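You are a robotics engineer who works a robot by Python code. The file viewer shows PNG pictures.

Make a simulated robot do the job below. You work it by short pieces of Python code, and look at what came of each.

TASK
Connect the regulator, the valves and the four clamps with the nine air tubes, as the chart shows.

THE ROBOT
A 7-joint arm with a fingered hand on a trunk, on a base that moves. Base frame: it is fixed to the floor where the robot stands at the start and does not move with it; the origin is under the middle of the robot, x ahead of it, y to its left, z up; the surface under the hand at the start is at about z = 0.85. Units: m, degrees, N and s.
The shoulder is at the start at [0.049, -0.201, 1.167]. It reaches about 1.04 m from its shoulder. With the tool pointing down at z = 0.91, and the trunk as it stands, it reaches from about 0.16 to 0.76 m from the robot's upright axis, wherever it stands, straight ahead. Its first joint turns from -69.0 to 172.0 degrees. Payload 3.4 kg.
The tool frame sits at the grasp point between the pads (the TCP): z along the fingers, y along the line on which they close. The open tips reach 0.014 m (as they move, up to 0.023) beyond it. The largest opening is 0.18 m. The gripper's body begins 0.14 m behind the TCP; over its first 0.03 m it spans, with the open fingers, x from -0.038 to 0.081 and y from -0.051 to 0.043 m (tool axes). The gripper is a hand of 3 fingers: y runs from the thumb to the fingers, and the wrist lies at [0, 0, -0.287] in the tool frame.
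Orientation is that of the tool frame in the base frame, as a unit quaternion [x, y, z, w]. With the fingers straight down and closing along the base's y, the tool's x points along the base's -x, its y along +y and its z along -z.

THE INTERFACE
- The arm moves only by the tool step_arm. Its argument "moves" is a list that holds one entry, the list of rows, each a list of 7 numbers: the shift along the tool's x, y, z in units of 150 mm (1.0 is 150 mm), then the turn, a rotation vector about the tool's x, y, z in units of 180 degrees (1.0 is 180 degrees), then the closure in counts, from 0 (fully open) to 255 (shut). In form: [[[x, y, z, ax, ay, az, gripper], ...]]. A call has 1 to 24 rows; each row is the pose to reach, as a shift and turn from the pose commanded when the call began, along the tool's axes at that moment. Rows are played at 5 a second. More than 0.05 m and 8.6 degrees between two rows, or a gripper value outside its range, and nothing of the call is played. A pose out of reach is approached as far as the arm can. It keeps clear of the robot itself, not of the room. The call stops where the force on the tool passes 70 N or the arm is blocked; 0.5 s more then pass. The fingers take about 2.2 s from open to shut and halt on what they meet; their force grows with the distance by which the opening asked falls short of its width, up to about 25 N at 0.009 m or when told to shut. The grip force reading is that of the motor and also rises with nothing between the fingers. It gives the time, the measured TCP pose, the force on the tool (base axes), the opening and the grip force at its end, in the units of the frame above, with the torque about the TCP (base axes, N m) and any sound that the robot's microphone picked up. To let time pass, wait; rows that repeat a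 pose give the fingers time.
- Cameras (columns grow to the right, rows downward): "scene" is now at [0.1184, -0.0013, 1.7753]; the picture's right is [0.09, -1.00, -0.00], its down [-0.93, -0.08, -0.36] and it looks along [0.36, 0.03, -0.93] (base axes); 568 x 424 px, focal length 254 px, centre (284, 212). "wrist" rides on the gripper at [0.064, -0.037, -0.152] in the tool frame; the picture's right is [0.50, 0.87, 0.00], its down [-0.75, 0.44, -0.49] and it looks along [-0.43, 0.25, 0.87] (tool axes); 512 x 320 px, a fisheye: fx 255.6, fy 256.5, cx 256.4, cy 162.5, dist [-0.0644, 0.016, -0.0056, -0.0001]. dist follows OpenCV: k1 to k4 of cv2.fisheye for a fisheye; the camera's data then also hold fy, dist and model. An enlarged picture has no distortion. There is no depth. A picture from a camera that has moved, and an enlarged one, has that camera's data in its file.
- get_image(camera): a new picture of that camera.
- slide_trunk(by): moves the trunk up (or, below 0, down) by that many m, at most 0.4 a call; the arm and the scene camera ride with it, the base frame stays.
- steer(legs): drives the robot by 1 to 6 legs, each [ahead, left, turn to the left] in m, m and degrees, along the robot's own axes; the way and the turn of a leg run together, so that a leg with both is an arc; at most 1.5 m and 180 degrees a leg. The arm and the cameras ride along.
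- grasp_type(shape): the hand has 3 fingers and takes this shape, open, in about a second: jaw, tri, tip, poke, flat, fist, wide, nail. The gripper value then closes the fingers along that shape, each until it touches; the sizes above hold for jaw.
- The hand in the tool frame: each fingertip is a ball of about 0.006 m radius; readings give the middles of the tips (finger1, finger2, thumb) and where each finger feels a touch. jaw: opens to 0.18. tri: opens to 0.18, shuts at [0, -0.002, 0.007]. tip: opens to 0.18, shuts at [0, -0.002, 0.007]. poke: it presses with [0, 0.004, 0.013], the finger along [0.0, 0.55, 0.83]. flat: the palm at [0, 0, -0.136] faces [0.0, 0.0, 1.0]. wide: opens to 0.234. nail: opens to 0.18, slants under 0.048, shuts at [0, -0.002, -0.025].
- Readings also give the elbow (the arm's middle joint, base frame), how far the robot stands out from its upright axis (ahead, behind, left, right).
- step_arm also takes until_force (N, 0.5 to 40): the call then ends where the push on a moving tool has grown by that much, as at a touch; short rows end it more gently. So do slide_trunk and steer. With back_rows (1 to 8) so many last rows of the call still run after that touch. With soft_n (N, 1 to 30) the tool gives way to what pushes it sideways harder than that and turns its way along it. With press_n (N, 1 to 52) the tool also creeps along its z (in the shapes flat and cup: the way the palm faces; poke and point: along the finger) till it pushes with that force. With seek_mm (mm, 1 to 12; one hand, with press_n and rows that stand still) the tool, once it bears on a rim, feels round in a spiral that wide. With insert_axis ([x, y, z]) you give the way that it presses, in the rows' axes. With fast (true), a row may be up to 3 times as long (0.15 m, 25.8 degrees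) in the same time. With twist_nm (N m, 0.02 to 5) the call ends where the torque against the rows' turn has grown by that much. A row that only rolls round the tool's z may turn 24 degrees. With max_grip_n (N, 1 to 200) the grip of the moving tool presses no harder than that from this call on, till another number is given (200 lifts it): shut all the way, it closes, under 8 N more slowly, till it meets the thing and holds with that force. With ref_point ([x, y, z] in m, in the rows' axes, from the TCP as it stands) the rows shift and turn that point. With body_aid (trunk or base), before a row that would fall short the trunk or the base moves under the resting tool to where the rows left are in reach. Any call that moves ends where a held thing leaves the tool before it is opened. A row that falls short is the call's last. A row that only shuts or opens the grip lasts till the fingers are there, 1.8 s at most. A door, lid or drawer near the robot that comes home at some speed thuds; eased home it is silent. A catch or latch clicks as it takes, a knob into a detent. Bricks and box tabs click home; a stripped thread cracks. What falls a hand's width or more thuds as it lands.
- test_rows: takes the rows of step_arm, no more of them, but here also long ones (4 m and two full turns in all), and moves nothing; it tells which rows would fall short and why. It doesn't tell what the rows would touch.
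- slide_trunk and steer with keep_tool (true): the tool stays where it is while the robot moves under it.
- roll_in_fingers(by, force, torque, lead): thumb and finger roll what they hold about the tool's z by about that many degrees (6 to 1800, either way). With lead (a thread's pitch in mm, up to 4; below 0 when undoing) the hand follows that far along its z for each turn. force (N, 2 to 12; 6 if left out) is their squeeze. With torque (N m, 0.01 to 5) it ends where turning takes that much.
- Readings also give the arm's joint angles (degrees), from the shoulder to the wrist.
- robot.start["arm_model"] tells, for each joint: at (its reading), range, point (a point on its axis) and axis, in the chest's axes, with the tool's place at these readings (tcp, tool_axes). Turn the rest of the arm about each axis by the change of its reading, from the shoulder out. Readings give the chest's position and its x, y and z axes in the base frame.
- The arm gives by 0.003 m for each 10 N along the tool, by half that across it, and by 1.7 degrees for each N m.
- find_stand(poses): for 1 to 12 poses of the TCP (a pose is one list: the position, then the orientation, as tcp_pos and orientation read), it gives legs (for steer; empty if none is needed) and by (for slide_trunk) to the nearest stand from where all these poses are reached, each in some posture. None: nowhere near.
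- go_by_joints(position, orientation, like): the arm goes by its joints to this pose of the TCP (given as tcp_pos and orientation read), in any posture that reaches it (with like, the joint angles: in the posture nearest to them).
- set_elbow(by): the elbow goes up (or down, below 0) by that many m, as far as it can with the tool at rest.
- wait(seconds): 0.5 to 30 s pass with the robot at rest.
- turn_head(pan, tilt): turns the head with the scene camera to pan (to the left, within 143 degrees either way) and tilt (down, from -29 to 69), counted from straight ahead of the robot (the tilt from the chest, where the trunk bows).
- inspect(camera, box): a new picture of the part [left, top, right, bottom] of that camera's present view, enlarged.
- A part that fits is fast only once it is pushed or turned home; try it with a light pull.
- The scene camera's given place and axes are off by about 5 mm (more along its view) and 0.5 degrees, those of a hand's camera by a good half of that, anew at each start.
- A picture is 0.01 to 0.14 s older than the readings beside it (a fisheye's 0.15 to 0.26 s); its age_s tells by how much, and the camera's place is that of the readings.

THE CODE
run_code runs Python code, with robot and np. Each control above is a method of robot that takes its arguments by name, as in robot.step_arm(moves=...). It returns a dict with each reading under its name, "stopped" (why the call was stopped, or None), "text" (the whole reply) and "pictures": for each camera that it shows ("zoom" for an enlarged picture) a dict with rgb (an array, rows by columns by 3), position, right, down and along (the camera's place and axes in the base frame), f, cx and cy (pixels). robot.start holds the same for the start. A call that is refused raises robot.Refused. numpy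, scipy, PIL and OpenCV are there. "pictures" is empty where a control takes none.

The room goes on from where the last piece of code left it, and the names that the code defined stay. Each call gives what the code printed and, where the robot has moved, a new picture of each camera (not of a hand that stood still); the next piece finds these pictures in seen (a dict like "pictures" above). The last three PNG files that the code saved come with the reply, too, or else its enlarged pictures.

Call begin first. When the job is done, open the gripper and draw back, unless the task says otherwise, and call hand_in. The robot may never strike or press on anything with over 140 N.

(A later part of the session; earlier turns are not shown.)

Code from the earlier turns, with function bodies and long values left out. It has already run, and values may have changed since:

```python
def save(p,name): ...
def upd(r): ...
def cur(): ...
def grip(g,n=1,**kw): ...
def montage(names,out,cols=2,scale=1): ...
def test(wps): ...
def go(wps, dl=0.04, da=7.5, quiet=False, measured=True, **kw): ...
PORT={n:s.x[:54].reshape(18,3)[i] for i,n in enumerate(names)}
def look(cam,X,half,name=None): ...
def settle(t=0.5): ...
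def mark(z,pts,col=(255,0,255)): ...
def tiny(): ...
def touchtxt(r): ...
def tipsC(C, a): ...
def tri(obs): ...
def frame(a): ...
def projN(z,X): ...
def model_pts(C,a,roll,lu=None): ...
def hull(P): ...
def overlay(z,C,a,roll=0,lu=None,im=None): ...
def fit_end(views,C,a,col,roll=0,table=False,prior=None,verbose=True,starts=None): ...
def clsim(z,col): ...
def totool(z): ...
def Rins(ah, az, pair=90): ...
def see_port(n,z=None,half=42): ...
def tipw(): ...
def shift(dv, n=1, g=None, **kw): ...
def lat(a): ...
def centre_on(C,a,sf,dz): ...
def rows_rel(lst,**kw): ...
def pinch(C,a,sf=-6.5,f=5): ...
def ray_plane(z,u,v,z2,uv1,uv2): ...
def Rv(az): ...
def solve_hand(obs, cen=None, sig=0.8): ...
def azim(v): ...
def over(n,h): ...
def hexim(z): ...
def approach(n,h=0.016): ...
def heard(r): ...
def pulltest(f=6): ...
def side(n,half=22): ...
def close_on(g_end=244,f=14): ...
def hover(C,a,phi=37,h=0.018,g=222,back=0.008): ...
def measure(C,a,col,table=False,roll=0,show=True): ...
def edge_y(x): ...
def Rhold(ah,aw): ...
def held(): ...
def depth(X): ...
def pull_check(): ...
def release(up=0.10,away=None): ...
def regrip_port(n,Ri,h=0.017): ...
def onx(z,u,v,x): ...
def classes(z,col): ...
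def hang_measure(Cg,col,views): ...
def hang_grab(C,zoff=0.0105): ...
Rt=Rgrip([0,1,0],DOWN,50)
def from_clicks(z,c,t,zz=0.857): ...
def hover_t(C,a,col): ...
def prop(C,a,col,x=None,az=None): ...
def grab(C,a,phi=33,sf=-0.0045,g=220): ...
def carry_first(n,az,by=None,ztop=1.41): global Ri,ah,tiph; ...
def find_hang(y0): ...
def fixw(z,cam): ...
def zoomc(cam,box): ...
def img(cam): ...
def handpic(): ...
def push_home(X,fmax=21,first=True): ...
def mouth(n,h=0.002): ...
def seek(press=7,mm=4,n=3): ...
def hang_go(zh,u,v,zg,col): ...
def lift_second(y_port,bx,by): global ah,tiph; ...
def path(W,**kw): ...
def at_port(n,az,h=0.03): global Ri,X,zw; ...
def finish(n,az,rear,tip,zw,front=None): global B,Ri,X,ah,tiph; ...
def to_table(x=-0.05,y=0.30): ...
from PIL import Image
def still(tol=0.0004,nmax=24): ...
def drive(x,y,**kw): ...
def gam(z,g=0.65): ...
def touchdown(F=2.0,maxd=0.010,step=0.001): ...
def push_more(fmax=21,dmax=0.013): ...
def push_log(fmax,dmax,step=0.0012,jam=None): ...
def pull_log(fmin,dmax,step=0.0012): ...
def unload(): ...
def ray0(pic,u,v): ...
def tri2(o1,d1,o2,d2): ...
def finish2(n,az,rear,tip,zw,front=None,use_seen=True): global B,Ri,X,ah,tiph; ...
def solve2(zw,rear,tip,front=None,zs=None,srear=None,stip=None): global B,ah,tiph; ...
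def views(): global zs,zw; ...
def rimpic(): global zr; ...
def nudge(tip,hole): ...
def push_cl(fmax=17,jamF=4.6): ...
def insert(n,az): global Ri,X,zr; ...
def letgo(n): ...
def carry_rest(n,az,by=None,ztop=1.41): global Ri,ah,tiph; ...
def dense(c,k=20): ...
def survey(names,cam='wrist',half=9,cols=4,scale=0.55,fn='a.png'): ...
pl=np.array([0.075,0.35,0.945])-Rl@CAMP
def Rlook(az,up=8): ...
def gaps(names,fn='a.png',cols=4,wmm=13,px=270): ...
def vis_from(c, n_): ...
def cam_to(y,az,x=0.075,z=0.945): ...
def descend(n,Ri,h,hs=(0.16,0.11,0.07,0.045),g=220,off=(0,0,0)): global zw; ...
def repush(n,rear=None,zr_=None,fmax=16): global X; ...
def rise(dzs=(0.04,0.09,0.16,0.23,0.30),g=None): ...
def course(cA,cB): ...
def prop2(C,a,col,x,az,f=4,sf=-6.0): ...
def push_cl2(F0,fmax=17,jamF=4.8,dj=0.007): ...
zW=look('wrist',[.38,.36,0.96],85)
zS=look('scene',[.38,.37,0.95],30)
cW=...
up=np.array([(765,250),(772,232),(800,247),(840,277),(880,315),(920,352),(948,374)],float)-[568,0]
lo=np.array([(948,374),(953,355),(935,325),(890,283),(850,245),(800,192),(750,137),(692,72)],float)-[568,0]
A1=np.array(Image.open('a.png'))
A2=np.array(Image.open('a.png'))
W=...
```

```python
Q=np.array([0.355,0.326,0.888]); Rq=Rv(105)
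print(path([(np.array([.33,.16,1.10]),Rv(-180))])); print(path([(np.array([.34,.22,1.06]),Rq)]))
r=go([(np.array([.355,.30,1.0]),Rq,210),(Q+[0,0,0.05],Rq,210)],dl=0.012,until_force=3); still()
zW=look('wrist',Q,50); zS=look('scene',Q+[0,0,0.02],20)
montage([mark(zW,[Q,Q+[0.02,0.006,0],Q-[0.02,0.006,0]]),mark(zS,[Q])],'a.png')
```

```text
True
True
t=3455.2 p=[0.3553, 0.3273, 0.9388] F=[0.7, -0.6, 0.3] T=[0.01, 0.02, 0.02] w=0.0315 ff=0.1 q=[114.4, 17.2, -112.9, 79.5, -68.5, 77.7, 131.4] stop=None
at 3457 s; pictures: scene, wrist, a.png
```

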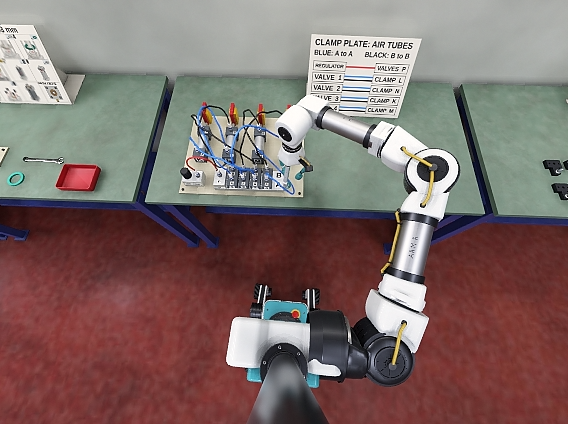

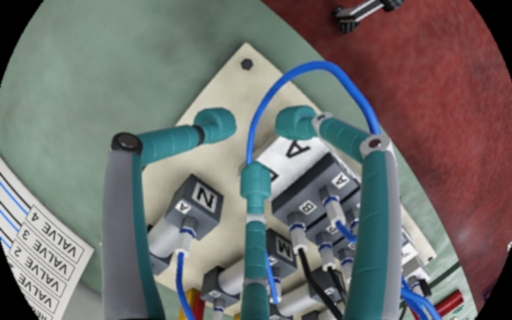

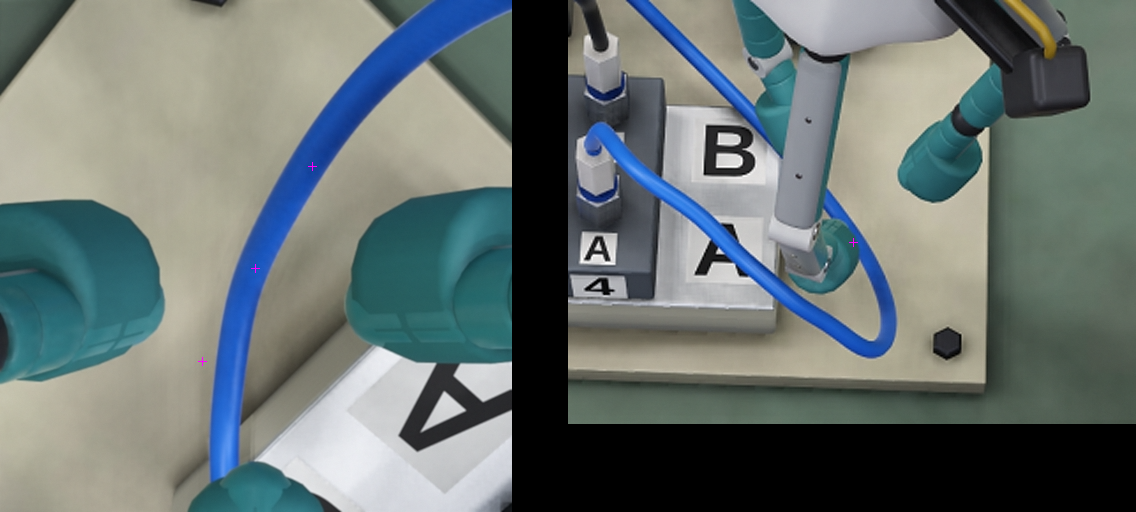

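```python
r=go([(Q+[0,0.003,0.025],Rq,214),(Q+[0,0.003,0.005],Rq,214)],dl=0.006,until_force=2.5); settle(0.5)
z1=look('wrist',cur()[0],40)
r=grip(232,2,max_grip_n=3); r=grip(249,2,max_grip_n=4); r=settle(0.5); print(r['gripper_width'],r['finger_force'],r['fingertips'],r['mean force'],touchtxt(r))
z2=look('wrist',cur()[0],40)
r=shift([0.003,0,0.025],5,until_force=3); r=settle(0.5); print(r['gripper_width'],r['finger_force'],r['mean force'],touchtxt(r))
z3=look('wrist',cur()[0],40); montage([z1['rgb'],z2['rgb'],z3['rgb']],'a.png',cols=3,scale=0.7)
```

```text
t=3459.2 p=[0.3549, 0.3277, 0.8918] F=[0.2, 0.0, 0.3] T=[0.03, 0.0, 0.02] w=0.0293 ff=0.1 q=[110.8, 16.6, -114.4, 79.6, -71.1, 74.1, 132.2] stop=None
0.0079 3.8 [[0.0063, 0.0025, 0.007], [-0.0078, 0.005, 0.0065], [0.0004, -0.0082, 0.0073]] [-0.07, 0.09, 0.09] []
0.0076 4.1 [-0.06, -0.13, 0.01] []
at 3465 s; pictures: scene, wrist, a.png
```

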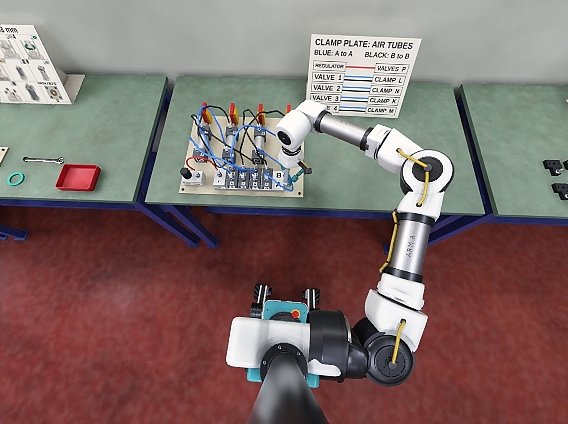

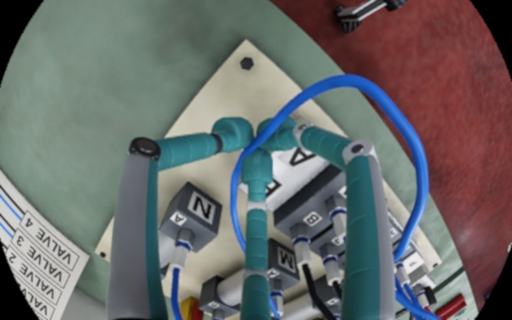

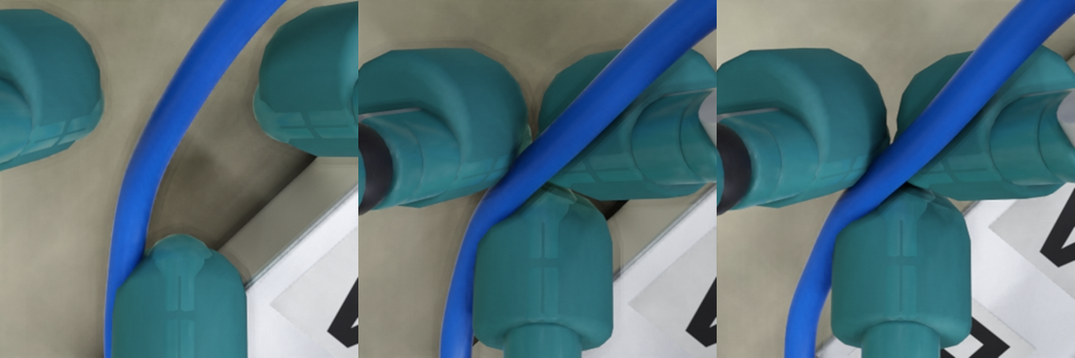

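```python
for q in ([.37,.335,0.97],[.385,.345,1.02],[.40,.355,1.06],[.41,.365,1.095]):
    r=go([(np.array(q),Rq)],dl=0.008,until_force=2.5,quiet=True); st=r['stopped']; r=settle(0.5); print(r['tcp_pos'],r['mean force'],st)
    if st or np.linalg.norm(r['mean force'])>2.2: break
montage([look('scene',[.40,.40,1.02],35)['rgb'],look('wrist',PORT['MA']+[-0.03,-0.03,0.05],70)['rgb']],'a.png')
```

```text
[0.3707, 0.3359, 0.9703] [-0.2, -0.78, -0.59] None
[0.3848, 0.345, 1.0205] [0.03, -0.91, 0.3] None
[0.4003, 0.3545, 1.0606] [-0.07, -0.04, 0.29] None
[0.4104, 0.364, 1.092] [-0.02, -0.2, -0.34] None
at 3477 s; pictures: scene, wrist, a.png
```

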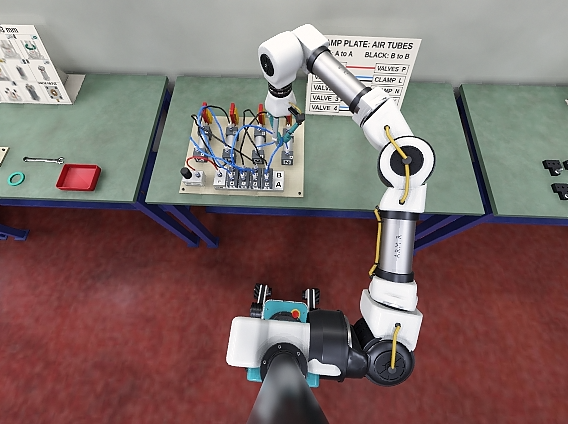

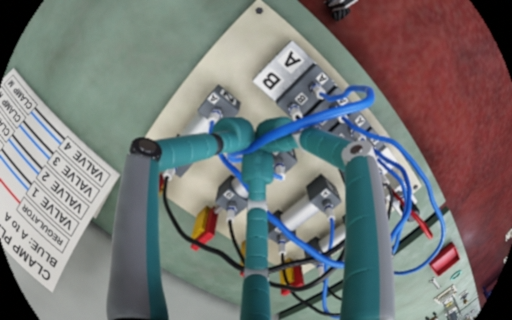

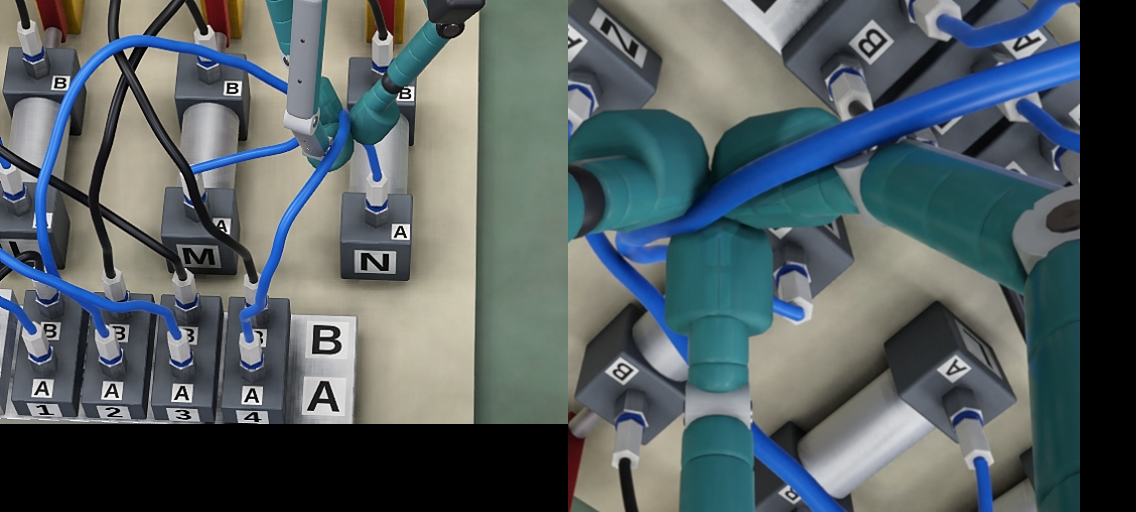

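```python
for q in ([.41,.368,1.125],[.41,.37,1.15],[.41,.375,1.165]):
    r=go([(np.array(q),Rq)],dl=0.006,until_force=2.0,quiet=True); st=r['stopped']; r=settle(0.5); print(r['tcp_pos'],r['mean force'],st)
    if st or np.linalg.norm(r['mean force'])>1.6: break
z1=look('scene',[.40,.42,1.04],35)
r=grip(200,3); settle(1.0); p,R=cur()
r=go([(p+[0,0,0.04],R),(p+[-0.02,-0.12,0.06],R)],dl=0.01,until_force=2.5); still()
montage([z1['rgb'],look('scene',[.40,.42,1.04],35)['rgb']],'a.png')
```

```text
[0.41, 0.3691, 1.1245] [0.23, 0.58, -1.74] stopped in row 6: the force on the tool changed by as much as was asked; the commanded pose now lies on the row's line, as far along as the tool got
t=3489.0 p=[0.3887, 0.248, 1.1854] F=[-0.9, -0.5, 0.1] T=[0.0, -0.01, -0.01] w=0.0386 ff=0.1 q=[128.6, 19.2, -105.8, 59.3, -61.1, 103.0, 114.1] stop=None
at 3491 s; pictures: scene, wrist, a.png
```

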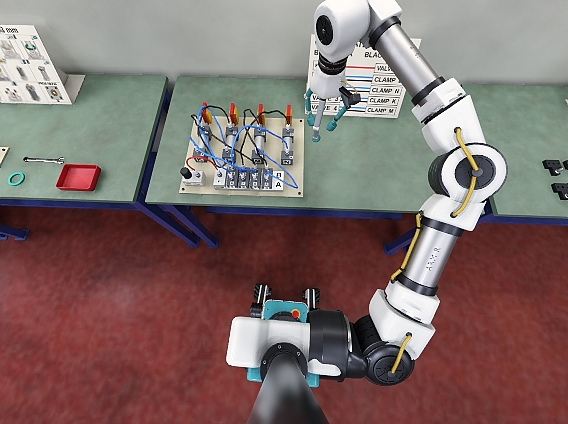

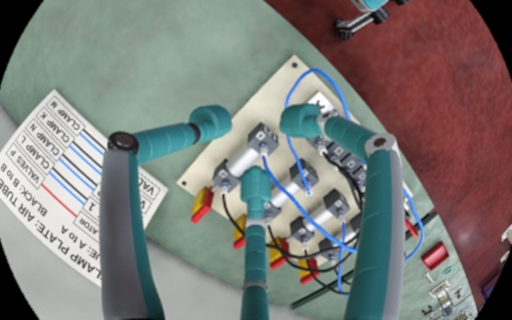

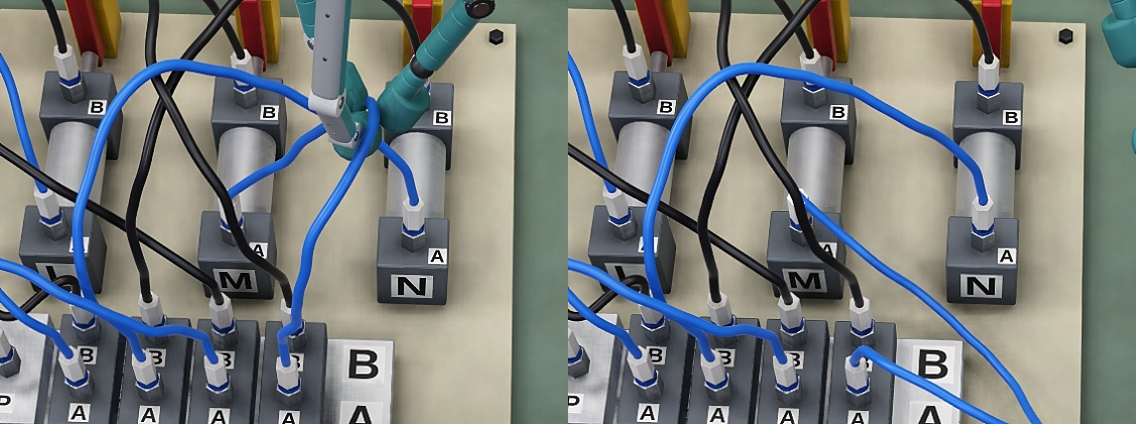

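```python
print(path([(np.array([.34,.18,1.17]),Rv(180))])); print(path([(np.array([.33,.16,1.16]),Rv(260))]))
drive(-0.36,0.30)
W=[(np.array([.20,.22,1.14]),Rt,222),(np.array([.17,.25,1.05]),Rlook(70,-20),230),(pl+[-0.03,0,0.08],Rlook(35,0),230),(pl,Rlook(30),230)]
t=test(W); print(t[:120],cur()[0])
if 'every row' in t:
    r=go(W,dl=0.025,until_force=6); still()
    gaps(['R','P','1A','2A','3A','4A','1B','2B','3B','4B','KA','LA','MA','NA'],cols=5,px=224)
    montage([look('wrist',[.40,.42,0.975],90)['rgb'],look('scene',[.43,.52,0.97],48)['rgb']],'b.png')
```

```text
True
True
base [-0.3583, 0.307, -0.4] [0.1891, 0.1567, 1.161] None
every row is in reach
fingertips at the last pose, as now bent (base frame): [[0.231, 0.414, 0.906], [0.224, 0.436, 0.86 [0.1891 0.1568 1.161 ]
t=3520.9 p=[0.2163, 0.4303, 0.8923] F=[-0.4, -0.2, -0.1] T=[0.0, 0.03, 0.02] w=0.0157 ff=0.1 q=[69.8, 24.3, -123.1, 102.9, -58.2, -75.3, -113.2] stop=None
at 3522 s; pictures: scene, wrist, a.png, b.png
```

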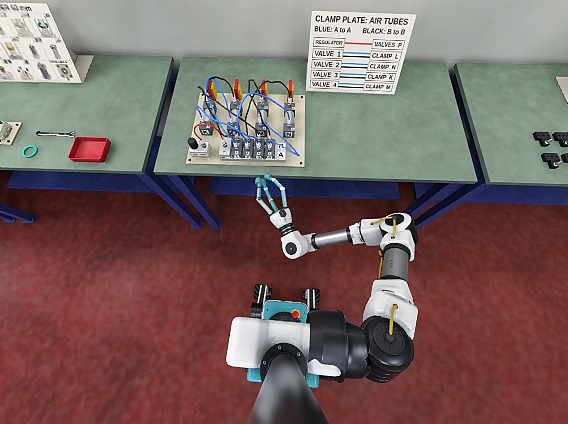

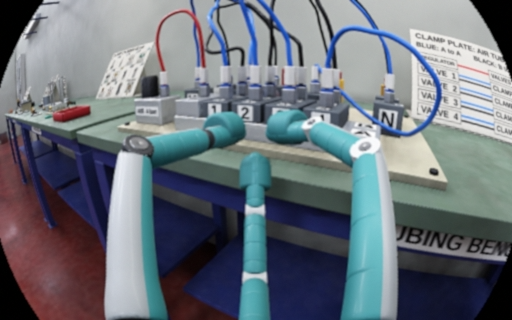

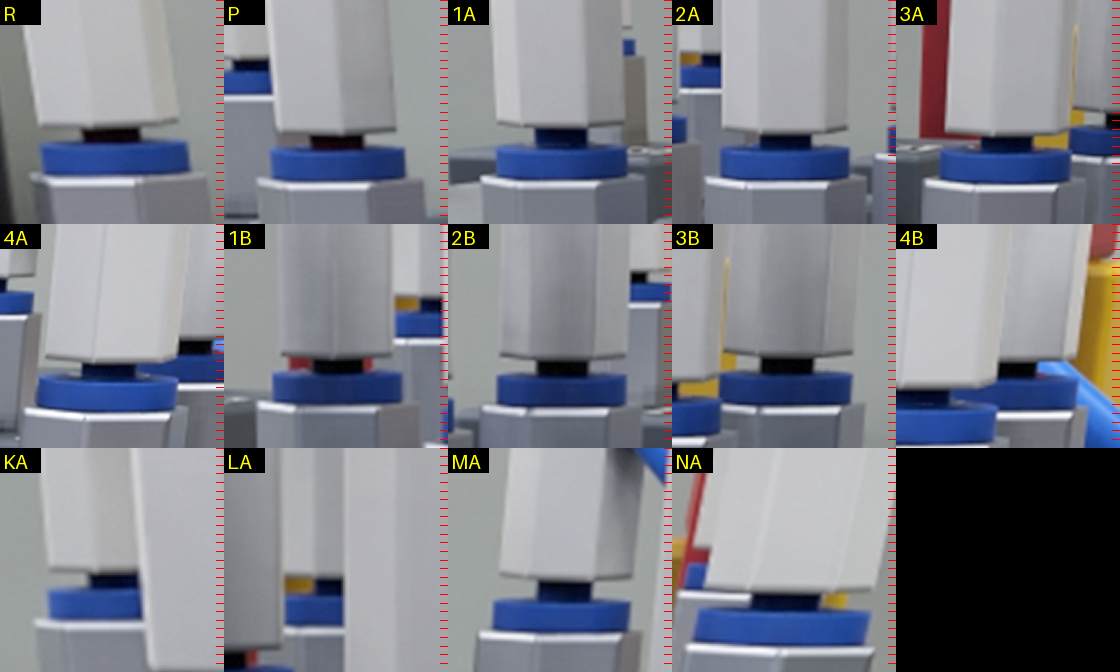

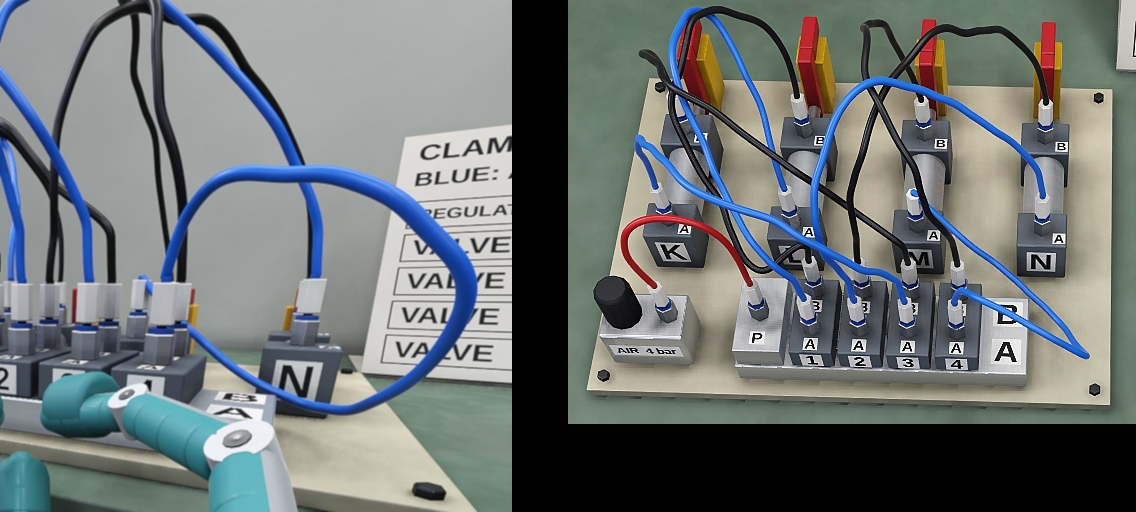

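```python
W=[(pl+[-0.05,0,0.08],Rlook(35,0),222),(np.array([.13,.22,1.05]),Rlook(70,-20),200),(np.array([.10,.12,1.10]),Rt,120)]
print(test(W)[:100]); r=go(W,dl=0.025,until_force=6)
r=grip(0,3,max_grip_n=200); r=upd(robot.wait(seconds=3)); print(r['tcp_pos'],r['gripper_width'],r['mean force'],heard(r))
save(look('scene',[.45,.50,0.97],52),'b.png')
```

```text
every row is in reach
fingertips at the last pose, as now bent (base frame): [[0.11, 0.121, 1.09], [
t=3541.3 p=[0.0962, 0.1221, 1.1005] F=[0.0, -0.5, -0.6] T=[-0.01, -0.04, 0.05] w=0.0952 ff=0.1 q=[88.3, 72.0, -64.9, 105.3, -55.0, 84.8, -52.8] stop=None
[0.0962, 0.1223, 1.1004] 0.1797 [0.04, 0.03, 0.03] []
at 3546 s; pictures: scene, wrist, b.png
```

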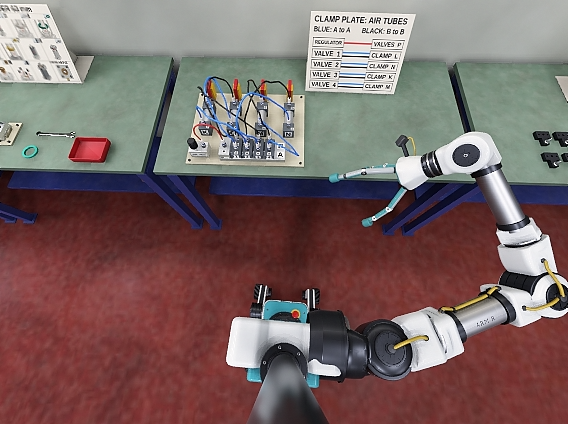

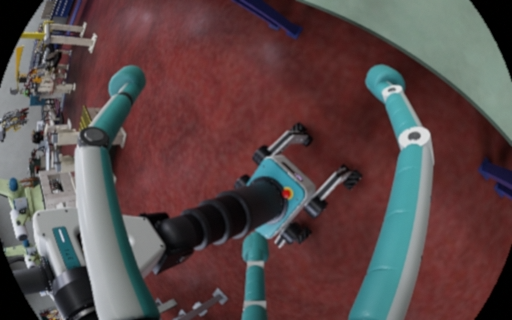

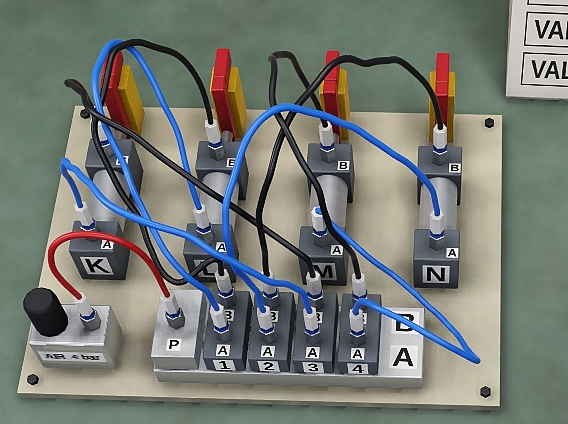

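Request:
hand_in()

```text
Handed in.
```

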